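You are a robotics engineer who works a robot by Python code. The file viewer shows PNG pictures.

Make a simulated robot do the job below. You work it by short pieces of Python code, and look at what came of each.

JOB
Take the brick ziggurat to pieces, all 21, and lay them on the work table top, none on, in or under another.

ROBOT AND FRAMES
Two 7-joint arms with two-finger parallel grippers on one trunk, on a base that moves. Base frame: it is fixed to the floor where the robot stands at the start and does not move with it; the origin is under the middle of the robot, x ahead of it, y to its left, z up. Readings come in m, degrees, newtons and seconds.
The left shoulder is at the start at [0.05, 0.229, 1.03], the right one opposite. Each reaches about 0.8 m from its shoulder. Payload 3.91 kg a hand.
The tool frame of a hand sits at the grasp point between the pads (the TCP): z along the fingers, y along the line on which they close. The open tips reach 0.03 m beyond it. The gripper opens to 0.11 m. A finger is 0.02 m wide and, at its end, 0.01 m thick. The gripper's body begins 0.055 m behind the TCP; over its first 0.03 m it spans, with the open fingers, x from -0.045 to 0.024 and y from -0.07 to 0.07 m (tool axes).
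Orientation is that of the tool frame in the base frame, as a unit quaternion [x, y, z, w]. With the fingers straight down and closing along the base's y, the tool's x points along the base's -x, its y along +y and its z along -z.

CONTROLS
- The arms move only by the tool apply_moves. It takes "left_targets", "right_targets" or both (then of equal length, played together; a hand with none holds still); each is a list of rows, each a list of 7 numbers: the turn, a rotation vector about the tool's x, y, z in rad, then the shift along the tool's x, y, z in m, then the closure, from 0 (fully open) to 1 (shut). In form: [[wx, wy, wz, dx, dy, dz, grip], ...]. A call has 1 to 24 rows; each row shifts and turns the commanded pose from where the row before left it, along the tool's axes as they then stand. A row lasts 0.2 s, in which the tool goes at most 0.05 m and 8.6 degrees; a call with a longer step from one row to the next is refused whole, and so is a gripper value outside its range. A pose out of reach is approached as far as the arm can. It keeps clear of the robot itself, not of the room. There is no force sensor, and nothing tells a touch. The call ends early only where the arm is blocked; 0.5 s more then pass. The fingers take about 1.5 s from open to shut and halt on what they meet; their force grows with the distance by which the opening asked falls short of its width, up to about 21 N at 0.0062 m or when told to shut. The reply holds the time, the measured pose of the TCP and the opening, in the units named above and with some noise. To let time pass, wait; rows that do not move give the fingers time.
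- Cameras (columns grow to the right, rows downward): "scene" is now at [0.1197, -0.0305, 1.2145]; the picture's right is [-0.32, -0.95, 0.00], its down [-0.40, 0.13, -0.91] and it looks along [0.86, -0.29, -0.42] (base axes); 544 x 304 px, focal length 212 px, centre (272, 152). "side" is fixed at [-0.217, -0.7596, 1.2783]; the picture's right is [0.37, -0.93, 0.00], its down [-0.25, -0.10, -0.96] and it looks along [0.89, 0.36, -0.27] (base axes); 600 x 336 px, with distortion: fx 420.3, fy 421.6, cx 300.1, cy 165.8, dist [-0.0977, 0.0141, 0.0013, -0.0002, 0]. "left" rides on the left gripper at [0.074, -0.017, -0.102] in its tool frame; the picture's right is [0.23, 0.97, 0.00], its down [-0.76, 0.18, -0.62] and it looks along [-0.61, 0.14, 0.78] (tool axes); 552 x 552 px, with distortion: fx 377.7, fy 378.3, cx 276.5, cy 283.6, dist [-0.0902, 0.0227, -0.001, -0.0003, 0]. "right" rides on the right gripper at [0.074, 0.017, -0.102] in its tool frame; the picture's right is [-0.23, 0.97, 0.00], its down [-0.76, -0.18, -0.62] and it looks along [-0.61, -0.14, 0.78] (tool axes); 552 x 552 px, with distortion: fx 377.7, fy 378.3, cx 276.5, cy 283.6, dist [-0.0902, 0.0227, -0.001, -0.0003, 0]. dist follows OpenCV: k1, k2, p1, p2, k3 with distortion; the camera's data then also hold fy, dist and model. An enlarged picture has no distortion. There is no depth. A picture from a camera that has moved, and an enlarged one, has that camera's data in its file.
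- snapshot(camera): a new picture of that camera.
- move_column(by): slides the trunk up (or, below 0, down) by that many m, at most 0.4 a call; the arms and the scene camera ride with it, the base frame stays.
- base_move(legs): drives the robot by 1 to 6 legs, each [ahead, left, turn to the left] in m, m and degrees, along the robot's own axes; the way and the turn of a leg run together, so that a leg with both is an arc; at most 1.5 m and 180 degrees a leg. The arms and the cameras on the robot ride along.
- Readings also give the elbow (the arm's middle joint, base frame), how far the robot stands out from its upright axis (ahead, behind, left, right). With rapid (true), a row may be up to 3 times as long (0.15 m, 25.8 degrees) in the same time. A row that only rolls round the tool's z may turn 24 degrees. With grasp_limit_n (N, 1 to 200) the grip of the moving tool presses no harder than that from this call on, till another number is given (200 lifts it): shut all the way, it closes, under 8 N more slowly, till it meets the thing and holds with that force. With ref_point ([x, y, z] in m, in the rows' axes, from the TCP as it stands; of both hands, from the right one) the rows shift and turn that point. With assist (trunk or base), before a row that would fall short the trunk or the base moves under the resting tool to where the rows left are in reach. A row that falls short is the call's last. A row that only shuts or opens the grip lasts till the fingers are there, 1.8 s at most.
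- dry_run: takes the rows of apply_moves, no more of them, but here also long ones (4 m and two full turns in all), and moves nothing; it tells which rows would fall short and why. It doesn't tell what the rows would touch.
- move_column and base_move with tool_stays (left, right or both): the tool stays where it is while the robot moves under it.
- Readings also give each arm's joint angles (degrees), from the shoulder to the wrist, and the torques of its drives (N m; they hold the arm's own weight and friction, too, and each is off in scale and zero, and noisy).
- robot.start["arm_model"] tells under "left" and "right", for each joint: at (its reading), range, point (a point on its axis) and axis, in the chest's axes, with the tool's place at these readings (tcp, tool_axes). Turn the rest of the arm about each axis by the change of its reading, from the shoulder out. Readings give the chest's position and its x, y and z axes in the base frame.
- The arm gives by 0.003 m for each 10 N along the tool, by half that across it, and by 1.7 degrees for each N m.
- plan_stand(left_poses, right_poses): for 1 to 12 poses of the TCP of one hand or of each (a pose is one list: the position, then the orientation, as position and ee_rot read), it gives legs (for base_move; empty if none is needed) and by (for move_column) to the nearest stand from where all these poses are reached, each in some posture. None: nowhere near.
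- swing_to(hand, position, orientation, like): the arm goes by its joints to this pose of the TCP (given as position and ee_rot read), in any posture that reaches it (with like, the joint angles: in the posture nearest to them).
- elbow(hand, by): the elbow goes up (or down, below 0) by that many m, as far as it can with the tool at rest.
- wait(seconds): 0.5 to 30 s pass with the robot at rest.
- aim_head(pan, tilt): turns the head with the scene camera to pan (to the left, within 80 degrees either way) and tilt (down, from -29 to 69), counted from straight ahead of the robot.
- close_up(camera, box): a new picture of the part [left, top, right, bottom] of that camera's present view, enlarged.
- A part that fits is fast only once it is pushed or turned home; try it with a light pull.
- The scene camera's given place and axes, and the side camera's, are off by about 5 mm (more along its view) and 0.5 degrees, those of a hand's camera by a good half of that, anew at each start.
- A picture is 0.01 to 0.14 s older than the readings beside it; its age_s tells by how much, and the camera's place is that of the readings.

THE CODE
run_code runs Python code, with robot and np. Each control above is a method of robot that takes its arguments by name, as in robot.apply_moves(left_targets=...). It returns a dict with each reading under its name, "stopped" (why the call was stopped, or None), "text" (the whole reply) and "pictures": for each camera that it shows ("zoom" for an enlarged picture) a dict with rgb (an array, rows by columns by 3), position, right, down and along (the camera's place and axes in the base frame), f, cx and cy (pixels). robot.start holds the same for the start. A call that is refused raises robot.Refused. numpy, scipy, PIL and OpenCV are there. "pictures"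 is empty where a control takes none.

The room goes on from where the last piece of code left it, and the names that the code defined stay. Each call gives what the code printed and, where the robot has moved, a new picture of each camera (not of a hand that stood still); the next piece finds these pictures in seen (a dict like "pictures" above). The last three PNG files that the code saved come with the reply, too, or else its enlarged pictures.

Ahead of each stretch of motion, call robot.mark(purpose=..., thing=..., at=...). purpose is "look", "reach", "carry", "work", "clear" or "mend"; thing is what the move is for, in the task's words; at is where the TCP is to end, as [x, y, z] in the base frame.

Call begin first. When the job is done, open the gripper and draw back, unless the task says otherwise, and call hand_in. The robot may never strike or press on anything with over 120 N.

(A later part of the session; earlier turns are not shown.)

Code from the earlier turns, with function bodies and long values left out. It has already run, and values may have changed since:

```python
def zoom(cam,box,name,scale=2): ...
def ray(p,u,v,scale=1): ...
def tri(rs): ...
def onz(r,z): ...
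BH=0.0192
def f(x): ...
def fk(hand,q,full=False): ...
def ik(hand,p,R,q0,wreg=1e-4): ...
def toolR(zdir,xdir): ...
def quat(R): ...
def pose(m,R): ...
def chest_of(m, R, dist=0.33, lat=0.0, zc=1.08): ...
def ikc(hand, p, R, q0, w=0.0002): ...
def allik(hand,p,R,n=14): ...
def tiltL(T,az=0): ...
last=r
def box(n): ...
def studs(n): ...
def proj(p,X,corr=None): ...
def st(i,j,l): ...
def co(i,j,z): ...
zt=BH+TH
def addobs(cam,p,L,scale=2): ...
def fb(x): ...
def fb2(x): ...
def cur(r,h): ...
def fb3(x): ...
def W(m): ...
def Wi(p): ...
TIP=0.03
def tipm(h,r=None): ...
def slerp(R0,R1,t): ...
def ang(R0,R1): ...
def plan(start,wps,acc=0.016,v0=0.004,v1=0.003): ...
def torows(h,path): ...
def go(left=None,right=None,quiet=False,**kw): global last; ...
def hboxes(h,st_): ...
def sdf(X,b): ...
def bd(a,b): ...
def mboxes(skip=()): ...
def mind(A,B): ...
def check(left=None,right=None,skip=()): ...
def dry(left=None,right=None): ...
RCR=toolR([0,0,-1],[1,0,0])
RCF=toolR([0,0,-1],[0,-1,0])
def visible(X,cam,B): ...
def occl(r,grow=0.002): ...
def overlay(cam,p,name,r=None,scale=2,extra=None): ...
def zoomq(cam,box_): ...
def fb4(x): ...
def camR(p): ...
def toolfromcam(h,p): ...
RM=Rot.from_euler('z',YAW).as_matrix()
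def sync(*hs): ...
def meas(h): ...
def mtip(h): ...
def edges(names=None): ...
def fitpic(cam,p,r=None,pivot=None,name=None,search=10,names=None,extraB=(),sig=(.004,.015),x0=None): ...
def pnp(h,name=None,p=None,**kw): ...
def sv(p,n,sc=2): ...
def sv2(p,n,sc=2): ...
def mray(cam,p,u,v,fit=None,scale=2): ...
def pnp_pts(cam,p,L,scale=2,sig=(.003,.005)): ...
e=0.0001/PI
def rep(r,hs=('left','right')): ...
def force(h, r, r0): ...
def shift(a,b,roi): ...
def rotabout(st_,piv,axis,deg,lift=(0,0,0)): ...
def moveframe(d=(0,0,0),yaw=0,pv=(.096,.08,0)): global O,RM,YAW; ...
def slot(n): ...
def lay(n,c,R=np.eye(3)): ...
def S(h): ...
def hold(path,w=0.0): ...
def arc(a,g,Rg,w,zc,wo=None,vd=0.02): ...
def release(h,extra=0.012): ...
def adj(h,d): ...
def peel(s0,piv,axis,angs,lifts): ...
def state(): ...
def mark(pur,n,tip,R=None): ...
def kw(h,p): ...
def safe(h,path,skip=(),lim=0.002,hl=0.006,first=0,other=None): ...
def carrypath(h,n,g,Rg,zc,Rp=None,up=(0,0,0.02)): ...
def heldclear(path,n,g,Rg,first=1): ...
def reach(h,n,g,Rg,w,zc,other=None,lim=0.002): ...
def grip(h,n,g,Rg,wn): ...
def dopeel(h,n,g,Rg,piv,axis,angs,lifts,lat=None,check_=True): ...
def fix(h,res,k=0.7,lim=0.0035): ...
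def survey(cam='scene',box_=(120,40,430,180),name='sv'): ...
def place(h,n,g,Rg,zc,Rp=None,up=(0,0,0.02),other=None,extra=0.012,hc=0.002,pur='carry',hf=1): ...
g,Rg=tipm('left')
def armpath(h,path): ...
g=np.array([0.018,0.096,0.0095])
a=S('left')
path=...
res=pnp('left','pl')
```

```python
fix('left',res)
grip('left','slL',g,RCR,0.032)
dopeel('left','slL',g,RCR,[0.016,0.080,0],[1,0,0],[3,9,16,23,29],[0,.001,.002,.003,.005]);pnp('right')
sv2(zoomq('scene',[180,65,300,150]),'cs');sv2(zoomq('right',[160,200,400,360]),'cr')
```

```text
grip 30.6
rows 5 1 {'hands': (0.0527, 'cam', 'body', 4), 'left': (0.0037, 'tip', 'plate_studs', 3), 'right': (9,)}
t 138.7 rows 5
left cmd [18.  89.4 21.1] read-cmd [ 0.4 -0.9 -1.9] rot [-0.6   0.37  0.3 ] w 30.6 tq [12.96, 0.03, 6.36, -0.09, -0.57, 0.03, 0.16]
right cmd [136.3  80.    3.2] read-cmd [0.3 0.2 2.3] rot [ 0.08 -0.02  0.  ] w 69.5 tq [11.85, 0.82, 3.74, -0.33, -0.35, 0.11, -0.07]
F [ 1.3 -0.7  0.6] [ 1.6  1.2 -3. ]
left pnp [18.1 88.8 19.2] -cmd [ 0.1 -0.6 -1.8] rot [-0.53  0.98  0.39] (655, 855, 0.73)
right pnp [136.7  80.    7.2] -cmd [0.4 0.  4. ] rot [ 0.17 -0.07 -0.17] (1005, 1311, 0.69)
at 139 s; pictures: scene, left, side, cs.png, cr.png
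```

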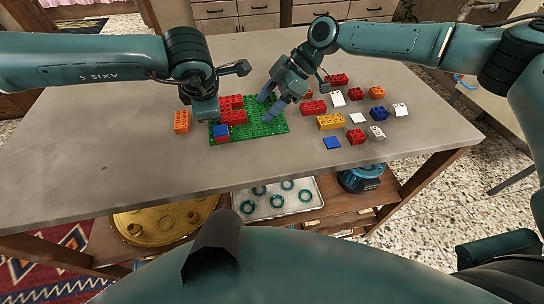

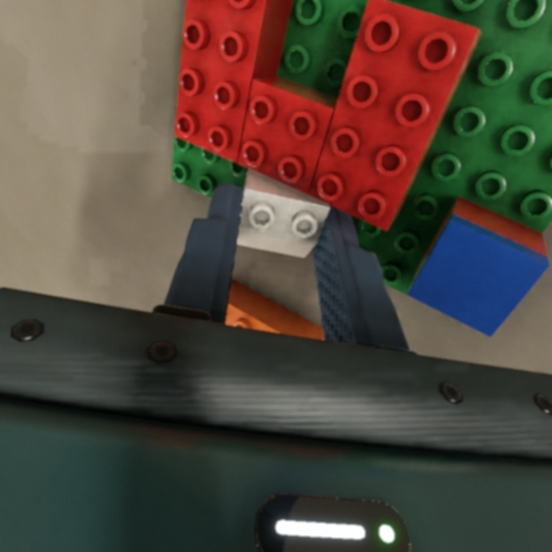

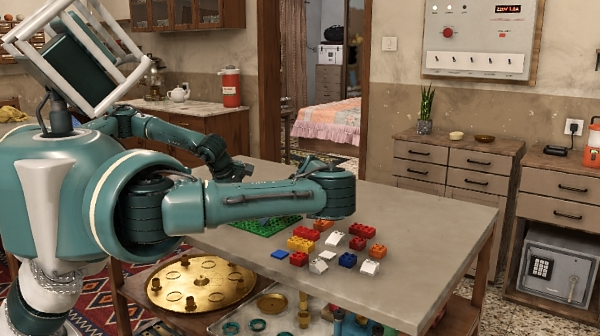

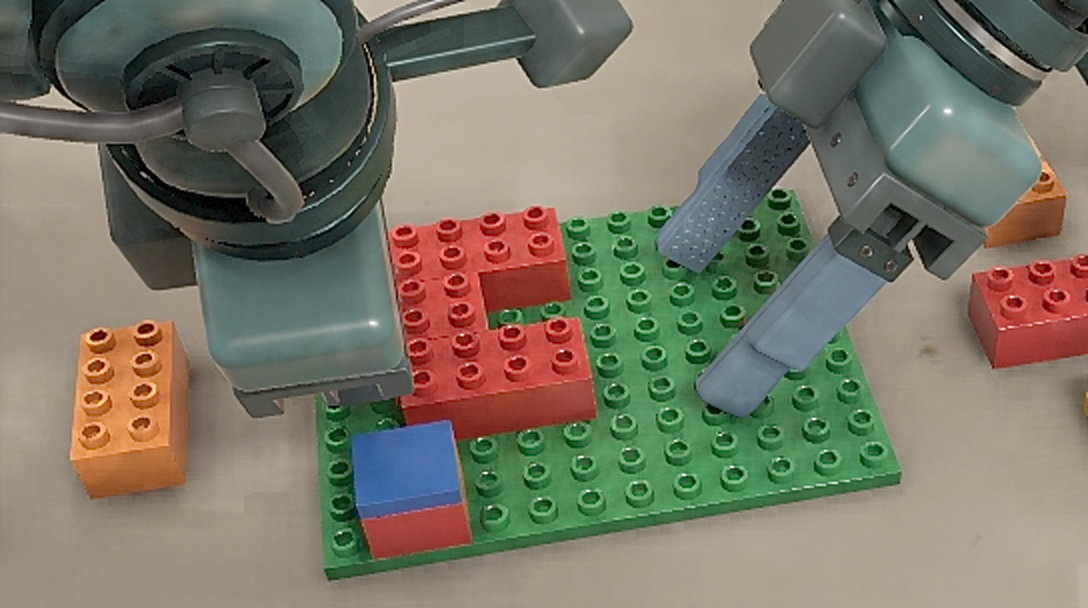

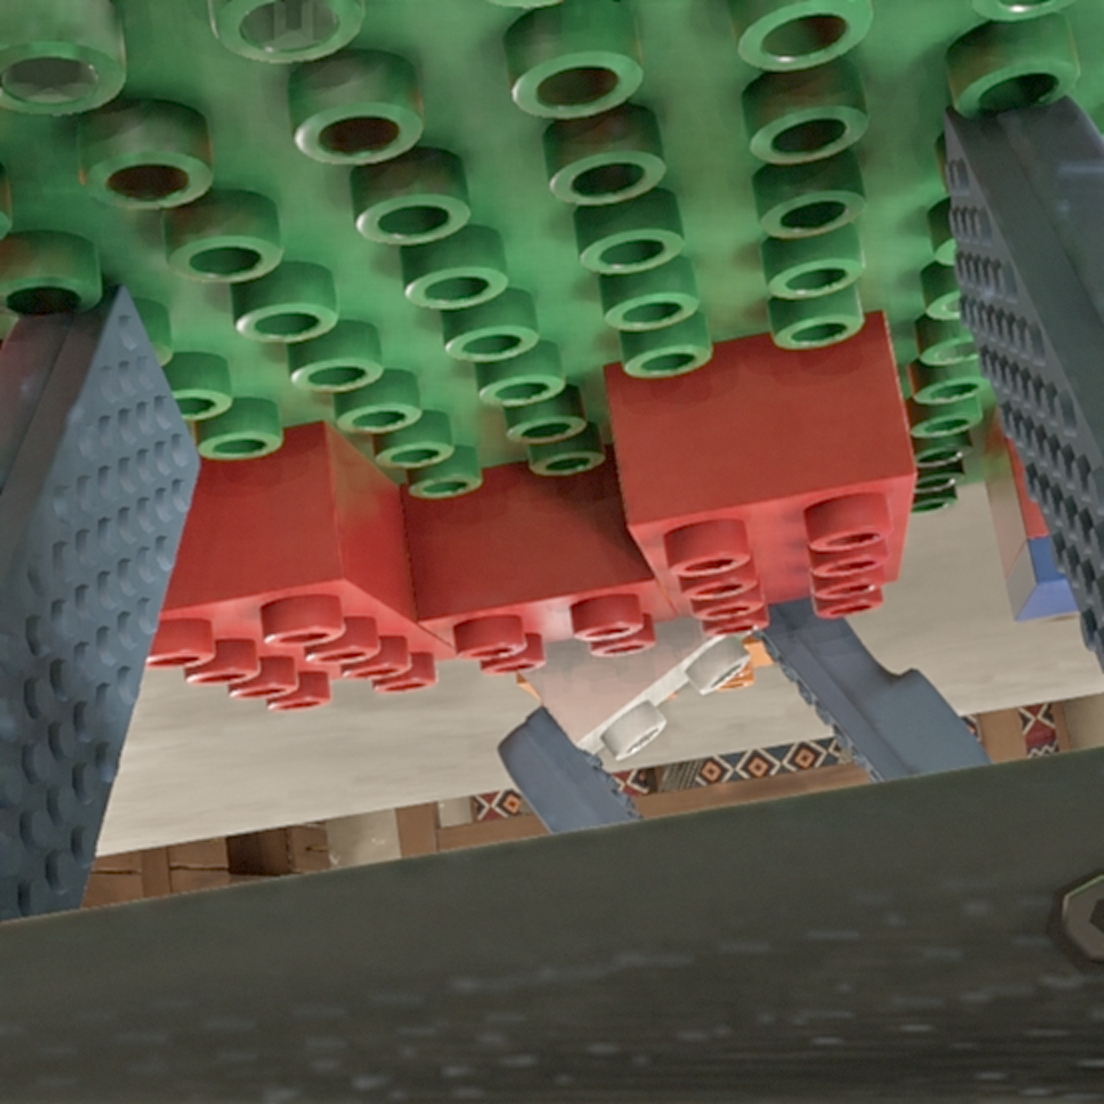

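```python
place('left','slL',g,RCR,0.056,up=(-0.01,0,0.028))
g=np.array([0.032,0.016,BH+0.0014])
res=reach('left','tiL',g,RCF,0.042,0.055)
cs=zoomq('scene',[195,105,260,150]);sv2(cs,'cs');sv2(zoomq('right',[340,220,440,320]),'cr');survey(box_=(130,55,420,170))
```

```text
rows 7 1 {'hands': (0.0845, 'cam', 'body', 0), 'left': (0.0103, 'tip', 'table', 6), 'right': (9,)}
held (0.0202, 'slL', 'orL', 2)
t 141.2 rows 8
left cmd [-120.3   87.8    3.9] read-cmd [-1.2 -2.4  1.1] rot [0.14 0.18 0.13] w 30.6 tq [13.09, -1.03, 7.11, -0.55, 0.01, 0.07, 0.07]
right cmd [136.3  80.    3.2] read-cmd [0.4 0.2 2.3] rot [ 0.14 -0.07 -0.11] w 69.5 tq [11.77, 0.85, 3.8, -0.47, -0.31, 0.1, -0.1]
rows 16 1 {'hands': (0.0551, 'body', 'body', 15), 'left': (0.005, 'tip', 'tiL', 15), 'right': (9,)}
t 145.5 rows 16
left cmd [32.  16.  20.6] read-cmd [-0.2 -1.  -1.1] rot [-0.13  0.1   0.13] w 42.5 tq [12.85, 1.28, 6.64, 0.15, 0.0, -0.07, 0.21]
right cmd [136.3  80.    3.2] read-cmd [0.4 0.2 2.3] rot [ 0.14 -0.07 -0.11] w 69.5 tq [11.45, 0.26, 3.73, -0.48, -0.35, 0.09, -0.08]
left pnp [32.1 16.4 18.6] -cmd [ 0.1  0.4 -2. ] rot [ 1.63 -0.12  0.04] (467, 577, 0.66)
at 145 s; pictures: scene, left, side, cs.png, cr.png, sv.png
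```

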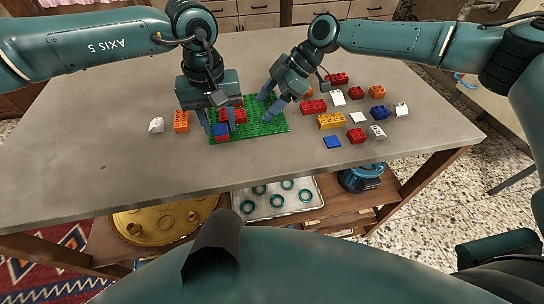

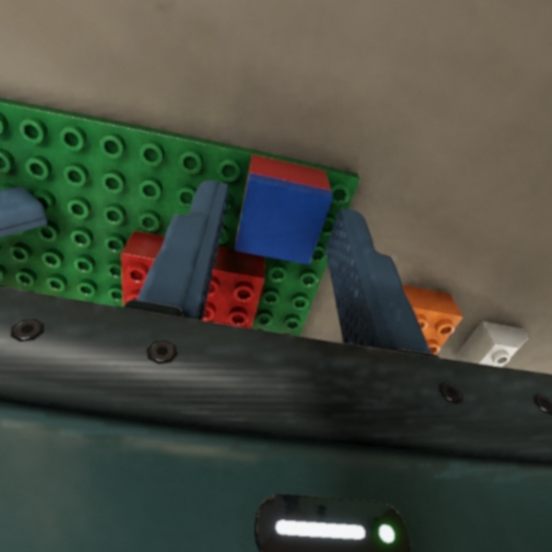

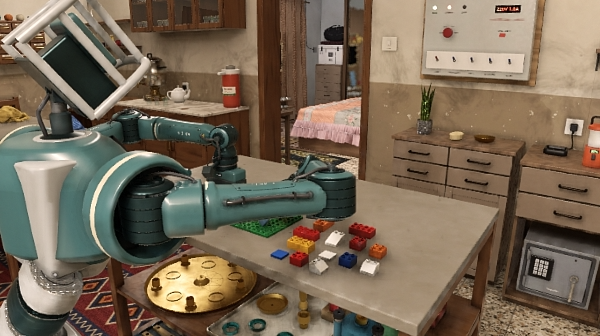

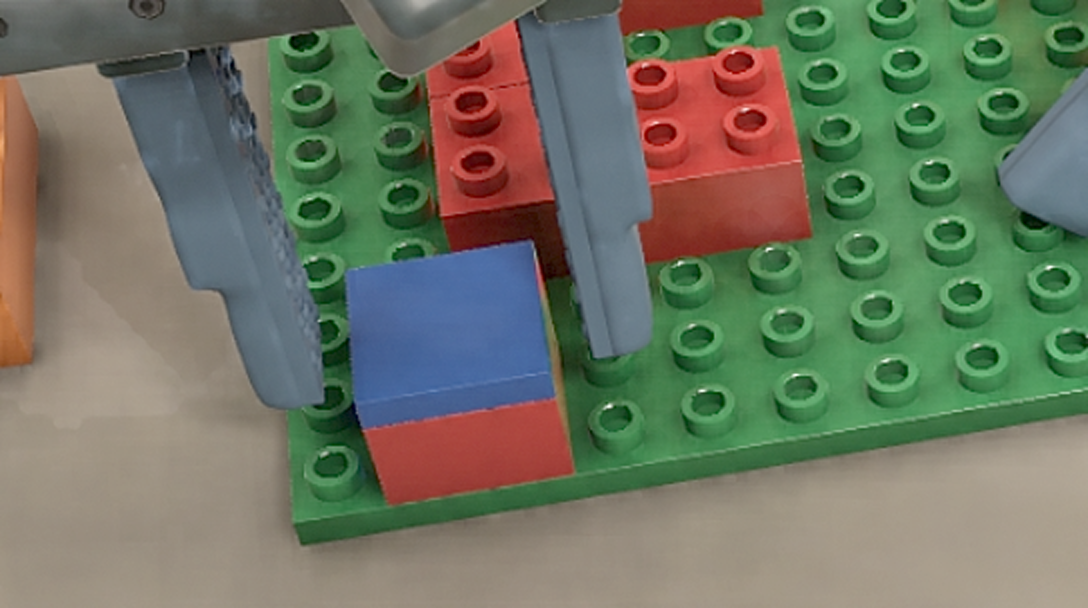

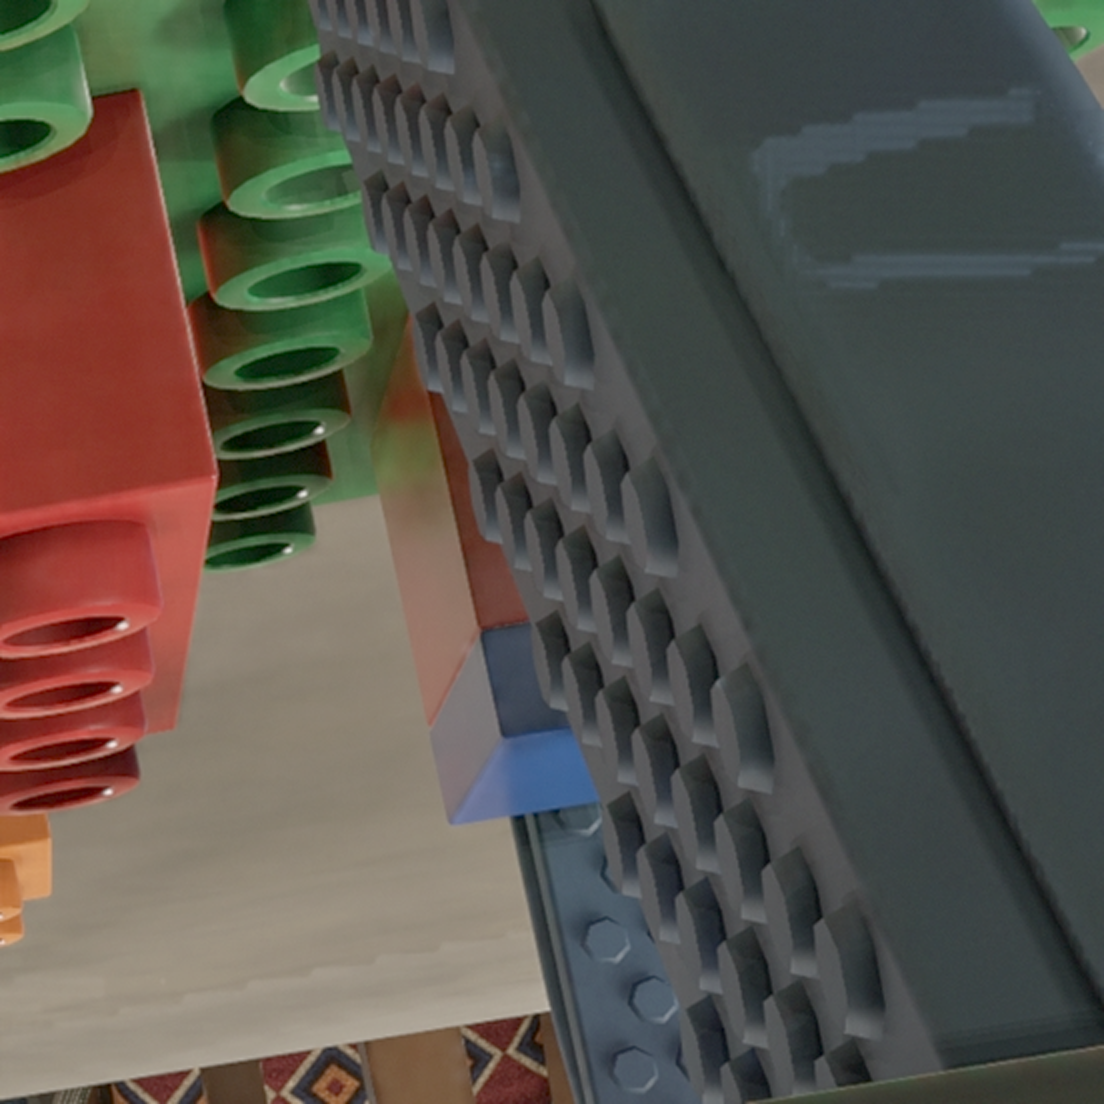

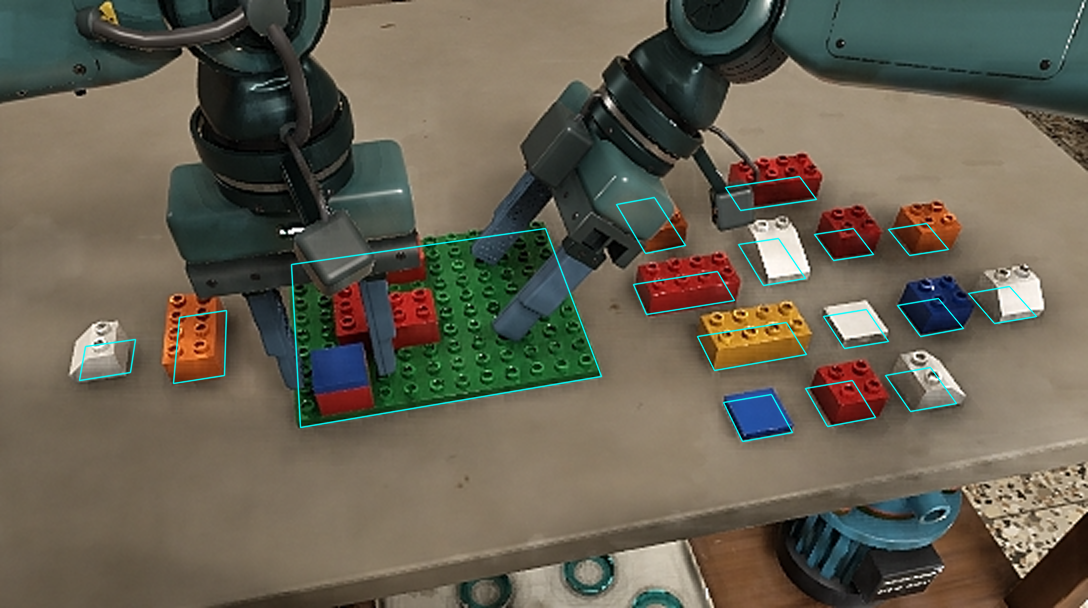

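```python
pz=zoomq('left',[60,80,380,340]);pnp('left','pl',p=pz,search=14,sig=(.004,.005));pnp('left',sig=(.004,.003))
fsn=fitpic('scene',cs,search=6,sig=(.003,.005));print(fsn)
w=last['left_width']
for uv,u_ in (((593,359),.032+w/2+.0012),((324,402),.032-w/2-.0012)):
    o,d=mray('scene',cs,*uv,fsn);print(o+d*(0.0062-o[1])/d[1])
cl=zoomq('left',[180,140,380,340]);sv2(cl,'cl')
```

```text
left pnp [32.3 16.2 18.8] -cmd [ 0.3  0.2 -1.8] rot [1.05 0.09 0.12] (403, 511, 0.66)
left pnp [32.1 16.3 18.7] -cmd [ 0.1  0.3 -1.9] rot [ 1.54 -0.1   0.03] (473, 577, 0.66)
(array([-0.00096933, -0.00189168,  0.00094723, -0.00239747,  0.00187531,  0.00182845]), array([0.096, 0.08 , 0.02 ]), (736, 772, 0.59))
[0.05473627 0.0062     0.02095437]
[0.0106022  0.0062     0.02110245]
at 145 s; pictures: pl.png, cl.png
```

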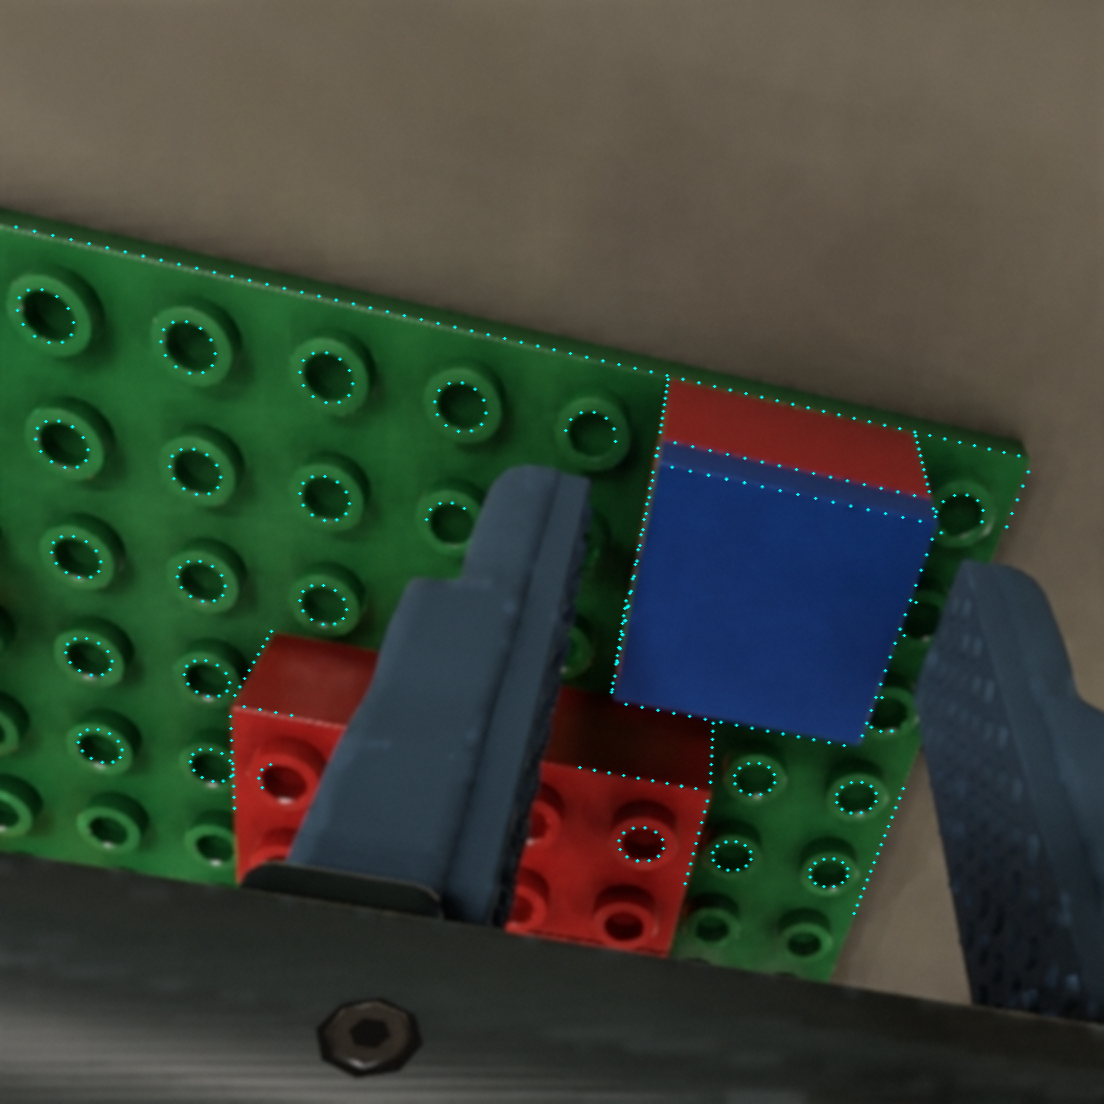

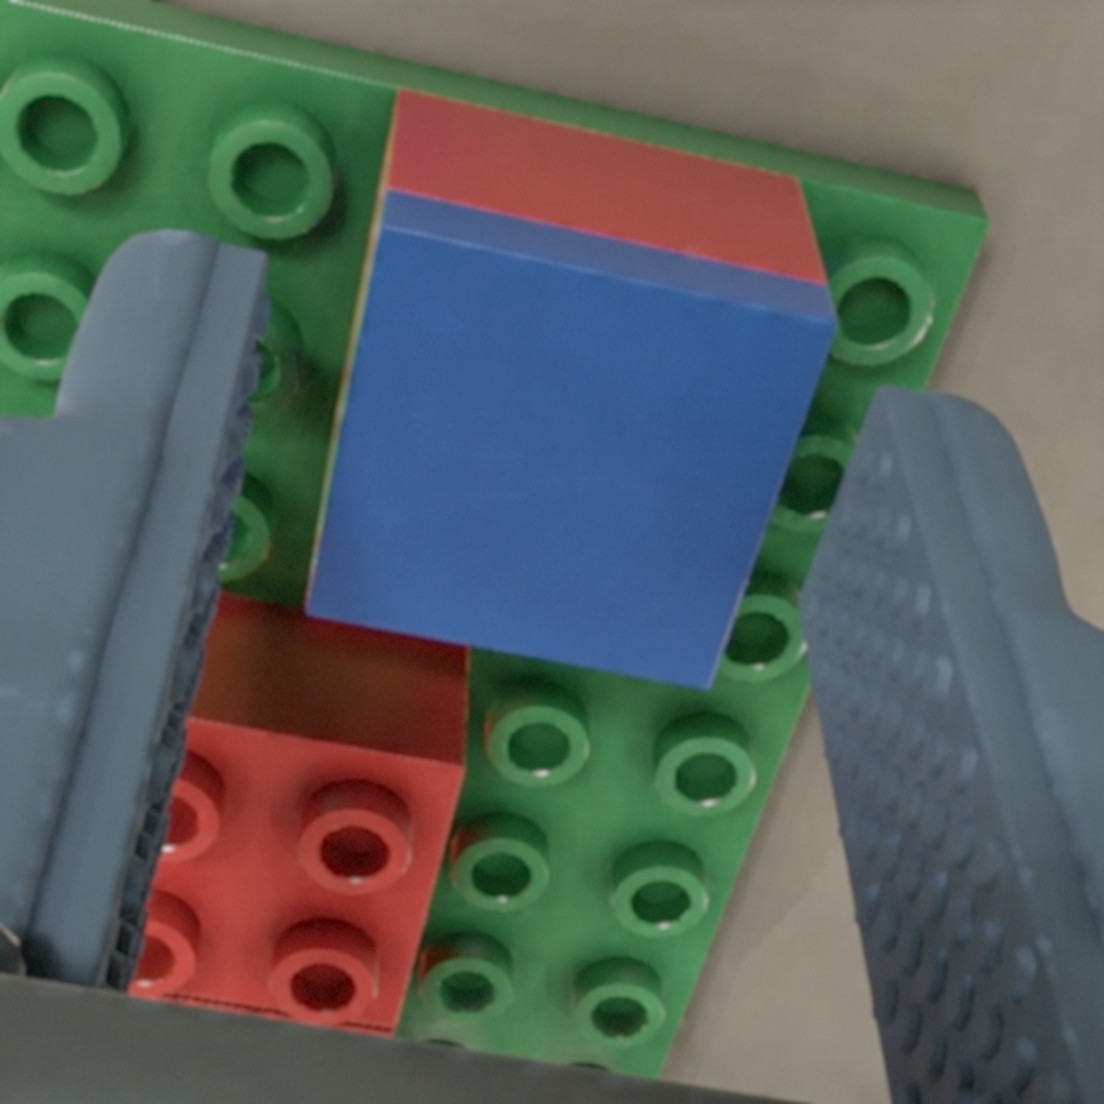

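```python
fl=pnp_pts('left',cl,[(co(3-e,e,0),(397,90)),(co(1+e,e,0),(800,176)),(co(3-e,e,BH),(387,189)),(co(1+e,e,BH),(826,283)),(co(3-e,e,zt),(383,227)),(co(1+e,e,zt),(836,322)),(co(1+e,2-e,zt),(709,689)),(co(3-e,2-e,zt),(307,612)),(co(e,e,0),(987,219)),(co(2+e,3+e,BH),(463,766)),(st(3,0,0),(271,173)),(st(0,0,0),(878,309)),(st(2,3,1),(355,845))],sig=(.003,.003))
fs2=pnp_pts('scene',cs,[(co(1+e,e,0),(388,504)),(co(3-e,e,0),(574,473)),(co(1+e,e,BH),(362,428)),(co(3-e,e,BH),(556,398)),(co(1+e,2-e,zt),(346,271)),(co(3-e,2-e,zt),(533,240)),(co(3-e,e,zt),(550,371)),(co(e,e,0),(293,522)),(co(6-e,3+e,BH),(801,162))])
print(fl,fs2)
for F in (fsn,fs2):
    print(tri([mray('scene',cs,593,359,F),mray('left',cl,266,254,fl)]),tri([mray('scene',cs,324,402,F),mray('left',cl,880,385,fl)]))
```

```text
(array([-0.00006437,  0.00042096,  0.00027091, -0.00621119, -0.00116129, -0.0016964 ]), array([0.03016923, 0.0142    , 0.0148    ]), np.float64(4.9)) (array([-0.00116249,  0.00105708, -0.0015593 , -0.00156087,  0.00019339, -0.00086571]), array([0.03732222, 0.0125    , 0.01493333]), np.float64(1.1))
(array([0.05496169, 0.00594364, 0.02126729]), [np.float64(0.0002128599712024764), np.float64(0.00021285997120248486)]) (array([0.01056377, 0.00582841, 0.02154703]), [np.float64(0.00012351654876067088), np.float64(0.0001235165487606563)])
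(array([0.05503857, 0.00622732, 0.02067925]), [np.float64(0.00015251023186880667), np.float64(0.00015251023186880694)]) (array([0.01028731, 0.00618582, 0.02082245]), [np.float64(6.899345703531512e-05), np.float64(6.899345703533397e-05)])
at 145 s; pictures: none, as the robot has not moved
```

```python
adj('left',[0.0006,0,-0.0001]);g=np.array([0.032,0.016,BH+0.0008])
grip('left','tiL',g,RCF,0.032)
dopeel('left','tiL',g,RCF,[0.016,0.016,BH],[0,-1,0],[1,4,8,13,20,27],[0,0,0,.001,.002,.004],lat=[(x,0,0) for x in (.002,.0025,.0025,.002,.001,0)]);pnp('right')
sv2(zoomq('scene',[180,95,270,150]),'cs');sv2(zoomq('left',[150,110,400,360]),'cl')
```

```text
grip 31.1
rows 6 1 {'hands': (0.0548, 'body', 'body', 0), 'left': (0.0004, 'tip', 'poL_studs', 1), 'right': (9,)}
t 148.4 rows 6
left cmd [29.9 16.  31.2] read-cmd [-0.2 -0.4 -0.3] rot [-0.22  0.05  0.15] w 30.9 tq [12.98, -0.1, 7.34, 0.2, 0.17, -0.32, 0.19]
right cmd [136.3  80.    3.2] read-cmd [0.9 0.3 2.3] rot [0.02 0.07 0.1 ] w 69.5 tq [10.72, 0.64, 3.59, -0.26, -0.28, 0.09, -0.13]
F [-0.5 -0.5 -1.4] [-0.7  0.1 -0.9]
left pnp [29.2 15.9 33.7] -cmd [-0.7 -0.1  2.5] rot [-0.08  0.83  0.42] (599, 929, 0.7)
right pnp [136.7  80.    7.3] -cmd [ 0.4 -0.   4. ] rot [ 0.23 -0.04 -0.15] (987, 1311, 0.7)
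at 148 s; pictures: scene, left, side, cs.png, cl.png
```

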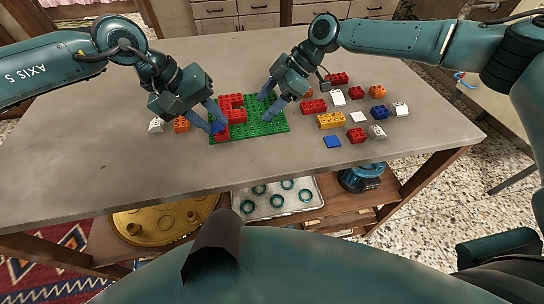

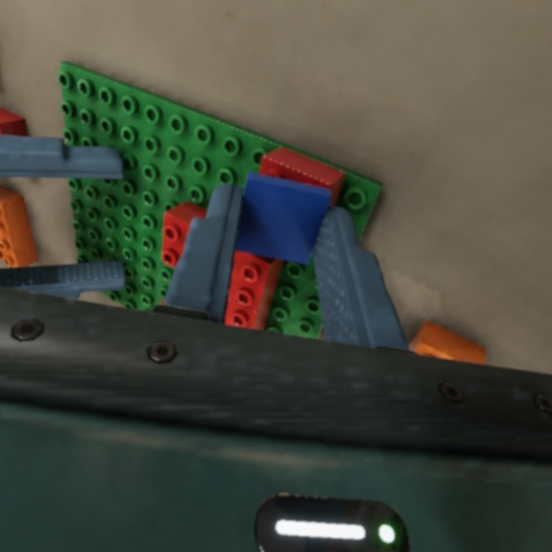

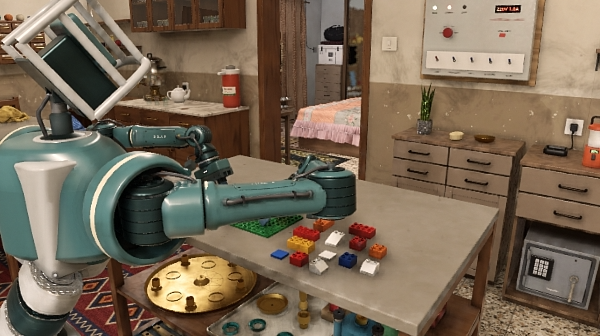

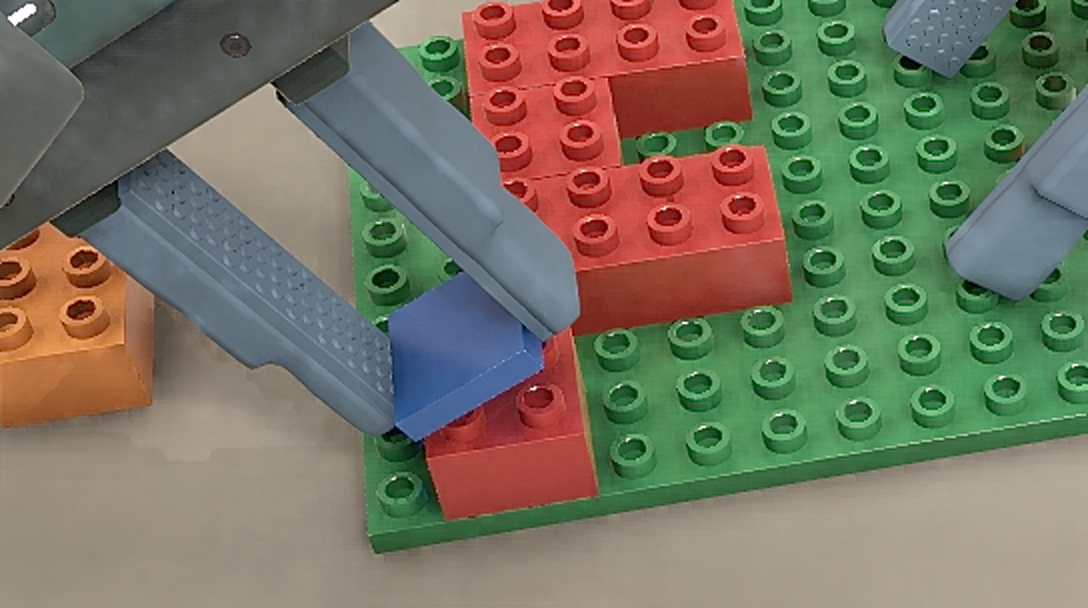

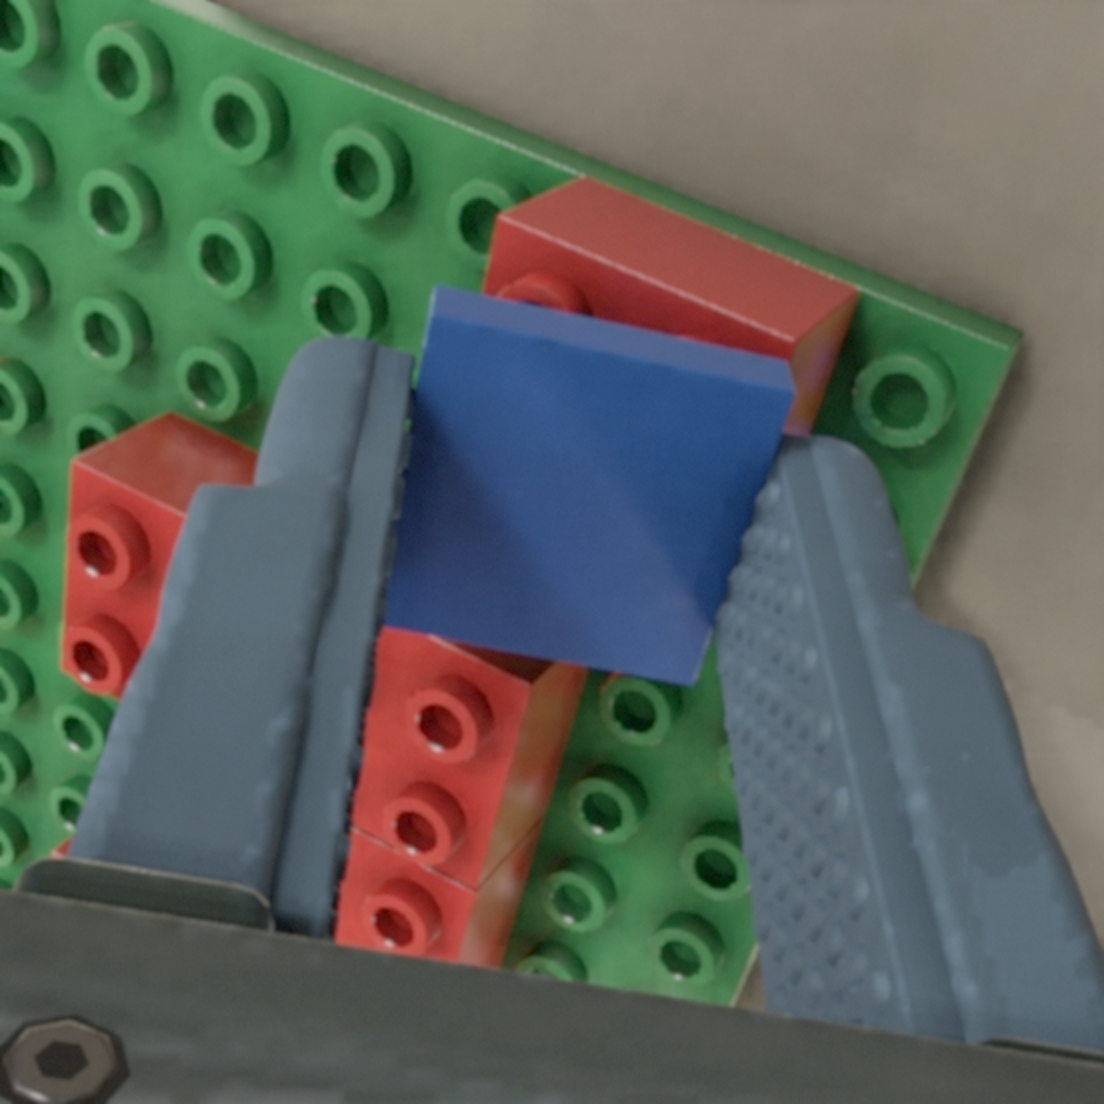

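```python
KL=np.array([0.7,0.7,0.3])
place('left','tiL',g,RCF,0.04,up=(-0.008,0,0.014))
g=np.array([0.032,0.016,0.0095])
fix('left',reach('left','poL',g,RCF,0.044,0.05),k=KL,lim=0.004)
grip('left','poL',g,RCF,0.032)
dopeel('left','poL',g,RCF,[0.016,0.016,0],[0,-1,0],[3,9,16,23,29],[0,.001,.002,.003,.005]);pnp('right')
sv2(zoomq('scene',[180,95,270,150]),'cs');survey(box_=(130,55,420,170))
```

```text
rows 6 1 {'hands': (9,), 'left': (0.0016, 'tip', 'table', 5), 'right': (9,)}
held (0.0209, 'tiL', 'poL_studs', 1)
t 150.3 rows 7
left cmd [-62.8   7.4  -4.8] read-cmd [-0.4 -1.1  0.4] rot [-0.03  0.23  0.13] w 30.9 tq [11.62, 0.29, 6.4, 1.03, -0.07, -0.17, 0.08]
right cmd [136.3  80.    3.2] read-cmd [0.8 0.3 2.3] rot [0.   0.22 0.11] w 69.5 tq [10.6, 0.11, 3.44, -0.55, -0.33, 0.04, -0.11]
rows 7 1 {'hands': (0.0545, 'body', 'body', 6), 'left': (0.0051, 'tip', 'plate_studs', 6), 'right': (9,)}
t 152.6 rows 7
left cmd [32.  16.   9.5] read-cmd [ 0.1 -0.9  0.4] rot [-0.03  0.23  0.13] w 42.8 tq [13.02, 1.4, 6.05, 0.83, 0.07, -0.04, -0.02]
right cmd [136.3  80.    3.2] read-cmd [0.8 0.3 2.3] rot [0.   0.22 0.11] w 69.5 tq [10.89, -0.26, 3.4, -0.37, -0.34, 0.05, -0.12]
left pnp [32.5 15.   8.8] -cmd [ 0.5 -1.  -0.7] rot [ 1.29 -0.32  0.08] (442, 551, 0.71)
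grip 30.6
rows 5 1 {'hands': (0.0596, 'body', 'body', 0), 'left': (0.0037, 'tip', 'plate_studs', 3), 'right': (9,)}
t 155.2 rows 5
left cmd [25.4 16.  21.1] read-cmd [-1.9  0.9 -0. ] rot [-0.09  0.05  0.12] w 30.6 tq [12.9, 0.05, 6.49, 0.33, 0.19, -0.28, 0.1]
right cmd [136.3  80.    3.2] read-cmd [0.8 0.3 2.3] rot [-0.03  0.25  0.02] w 69.5 tq [11.0, 0.08, 3.2, -0.33, -0.39, 0.03, -0.16]
F [ 0.3  0.4 -0.1] [-1.  -3.2 -0.8]
left pnp [23.8 15.5 24.1] -cmd [-1.6 -0.5  3.1] rot [-0.05  0.73  0.43] (584, 899, 0.66)
right pnp [136.7  79.9   7.3] -cmd [ 0.4 -0.1  4.1] rot [ 0.18  0.24 -0.14] (998, 1308, 0.69)
at 155 s; pictures: scene, left, side, cs.png, sv.png
```

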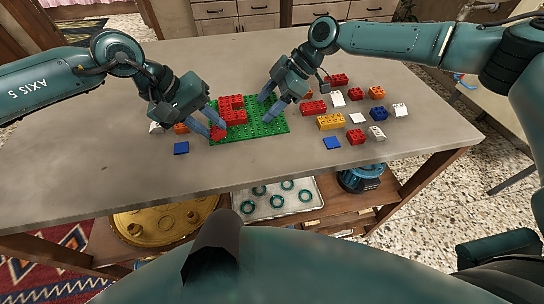

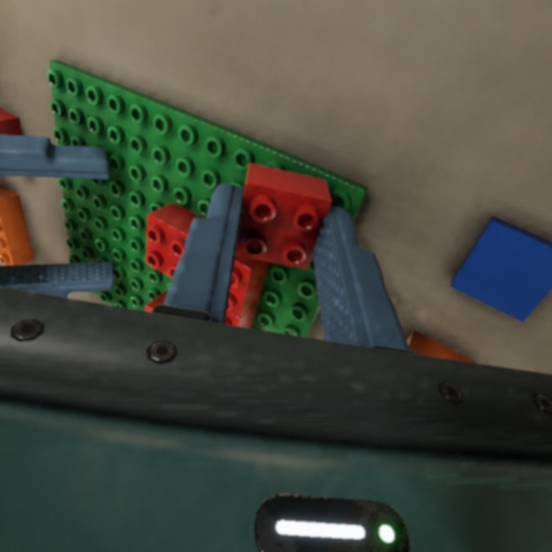

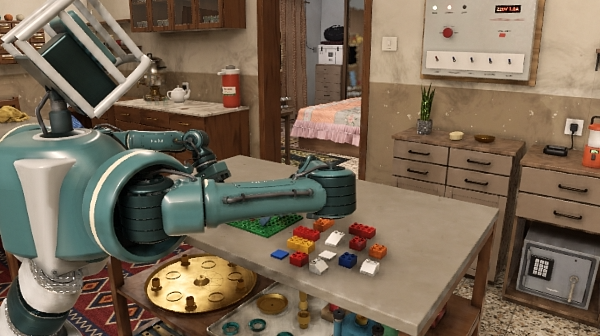

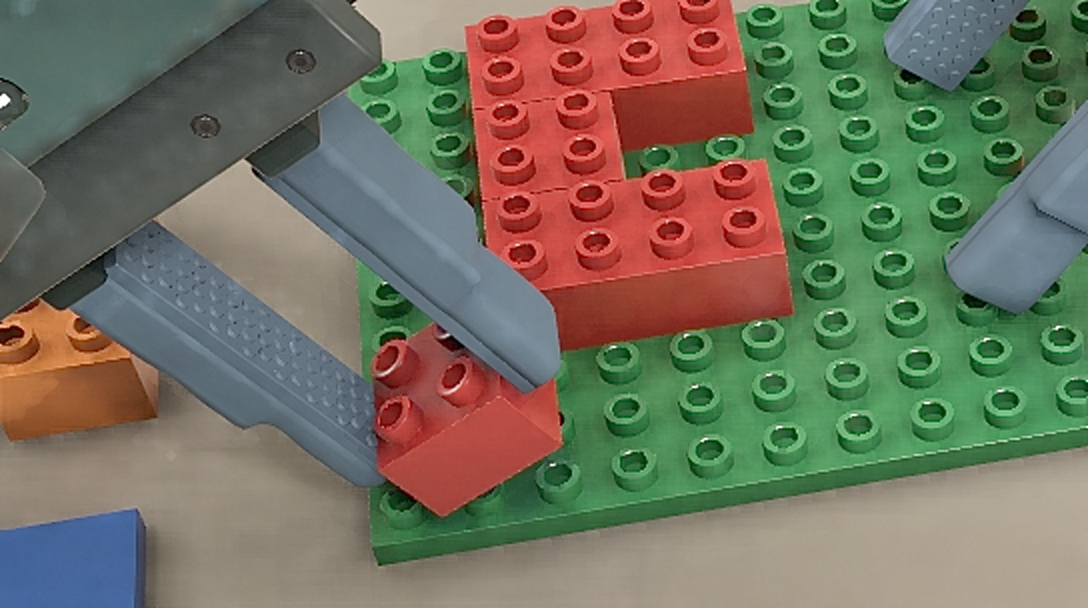

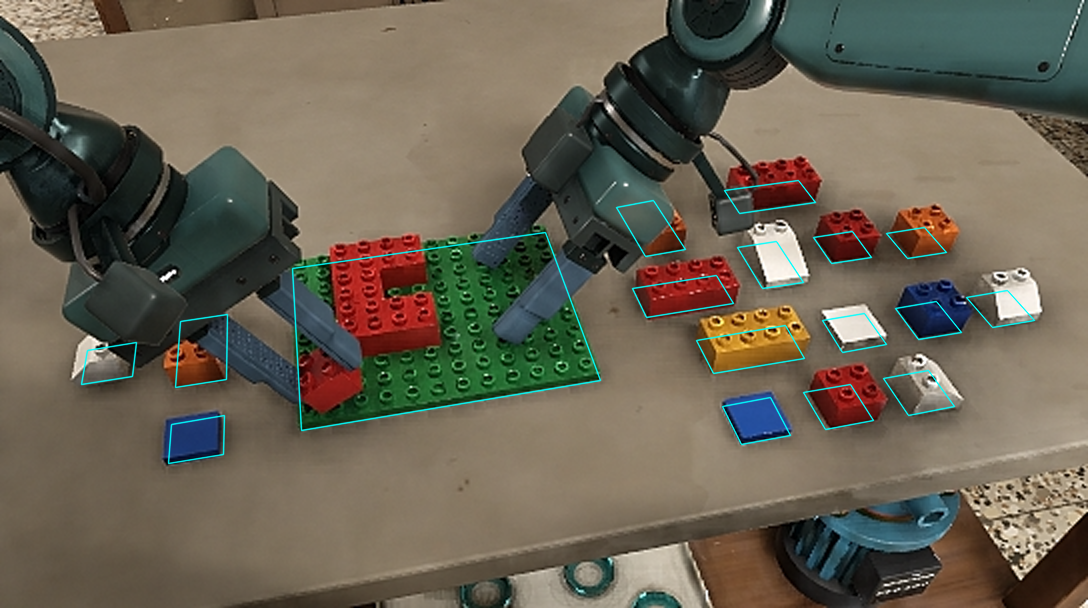

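```python
place('left','poL',g,RCF,0.045,up=(-0.01,0,0.02))
g=np.array([0.064,0.064,0.009])
fix('left',reach('left','rFL',g,RCF,0.076,0.055),k=KL,lim=0.004)
grip('left','rFL',g,RCF,0.064)
dopeel('left','rFL',g,RCF,[0.032,0.064,0],[0,-1,0],[2.5,6,10,15,21,28],[0,.001,.002,.003,.004,.005]);pnp('right')
sv2(zoomq('scene',[180,80,280,150]),'cs');sv2(zoomq('right',[160,200,400,360]),'cr');survey(box_=(130,55,420,170))
```

```text
rows 6 1 {'hands': (9,), 'left': (0.0103, 'tip', 'table', 5), 'right': (9,)}
held (0.0272, 'poL', 'plate_studs', 1)
t 156.9 rows 7
left cmd [-127.8    7.9    3.9] read-cmd [-1.8  0.5  0.6] rot [-0.14  0.21  0.47] w 30.6 tq [11.64, -0.07, 6.65, -0.08, -0.08, -0.07, -0.01]
right cmd [136.3  80.    3.2] read-cmd [0.8 0.4 2.3] rot [ 0.06  0.18 -0.01] w 69.5 tq [11.04, 0.03, 3.07, -0.39, -0.41, 0.05, -0.18]
rows 10 1 {'hands': (0.019, 'tip', 'tip', 9), 'left': (0.0046, 'tip', 'plate_studs', 9), 'right': (9,)}
t 159.7 rows 10
left cmd [64. 64.  9.] read-cmd [-1.5  0.3  0.3] rot [-0.41  0.53  0.36] w 75.8 tq [14.33, 1.04, 6.44, 0.61, -0.08, -0.07, 0.14]
right cmd [136.3  80.    3.2] read-cmd [0.8 0.4 2.3] rot [ 0.06  0.18 -0.01] w 69.5 tq [11.03, 0.15, 3.43, -0.43, -0.4, 0.12, -0.14]
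left pnp [62.6 64.9  9.3] -cmd [-1.4  0.9  0.3] rot [-0.75  0.48  0.36] (720, 893, 0.73)
grip 62.9
rows 6 1 {'hands': (0.0255, 'tip', 'tip', 0), 'left': (0.0041, 'tip', 'plate_studs', 5), 'right': (9,)}
t 162.6 rows 6
left cmd [56. 64. 28.] read-cmd [ 0.3  1.1 -0.3] rot [-0.01  0.26  0.18] w 62.9 tq [14.45, -0.18, 6.71, 0.9, 0.16, -0.32, 0.14]
right cmd [136.3  80.    3.2] read-cmd [-0.6 -1.   2.9] rot [ 0.06  0.18 -0.01] w 69.5 tq [10.96, -0.1, 3.14, 0.04, -0.31, 0.04, -0.16]
F [-0.6 -0.7  0.5] [ 1.5  0.6 -1. ]
left pnp [56.8 63.9 29.2] -cmd [ 0.8 -0.1  1.2] rot [0.07 0.45 0.29] (698, 1158, 0.74)
right pnp [136.4  80.    7.3] -cmd [ 0.1 -0.   4. ] rot [ 0.14  0.24 -0.07] (935, 1264, 0.69)
at 163 s; pictures: scene, left, side, cs.png, cr.png, sv.png
```

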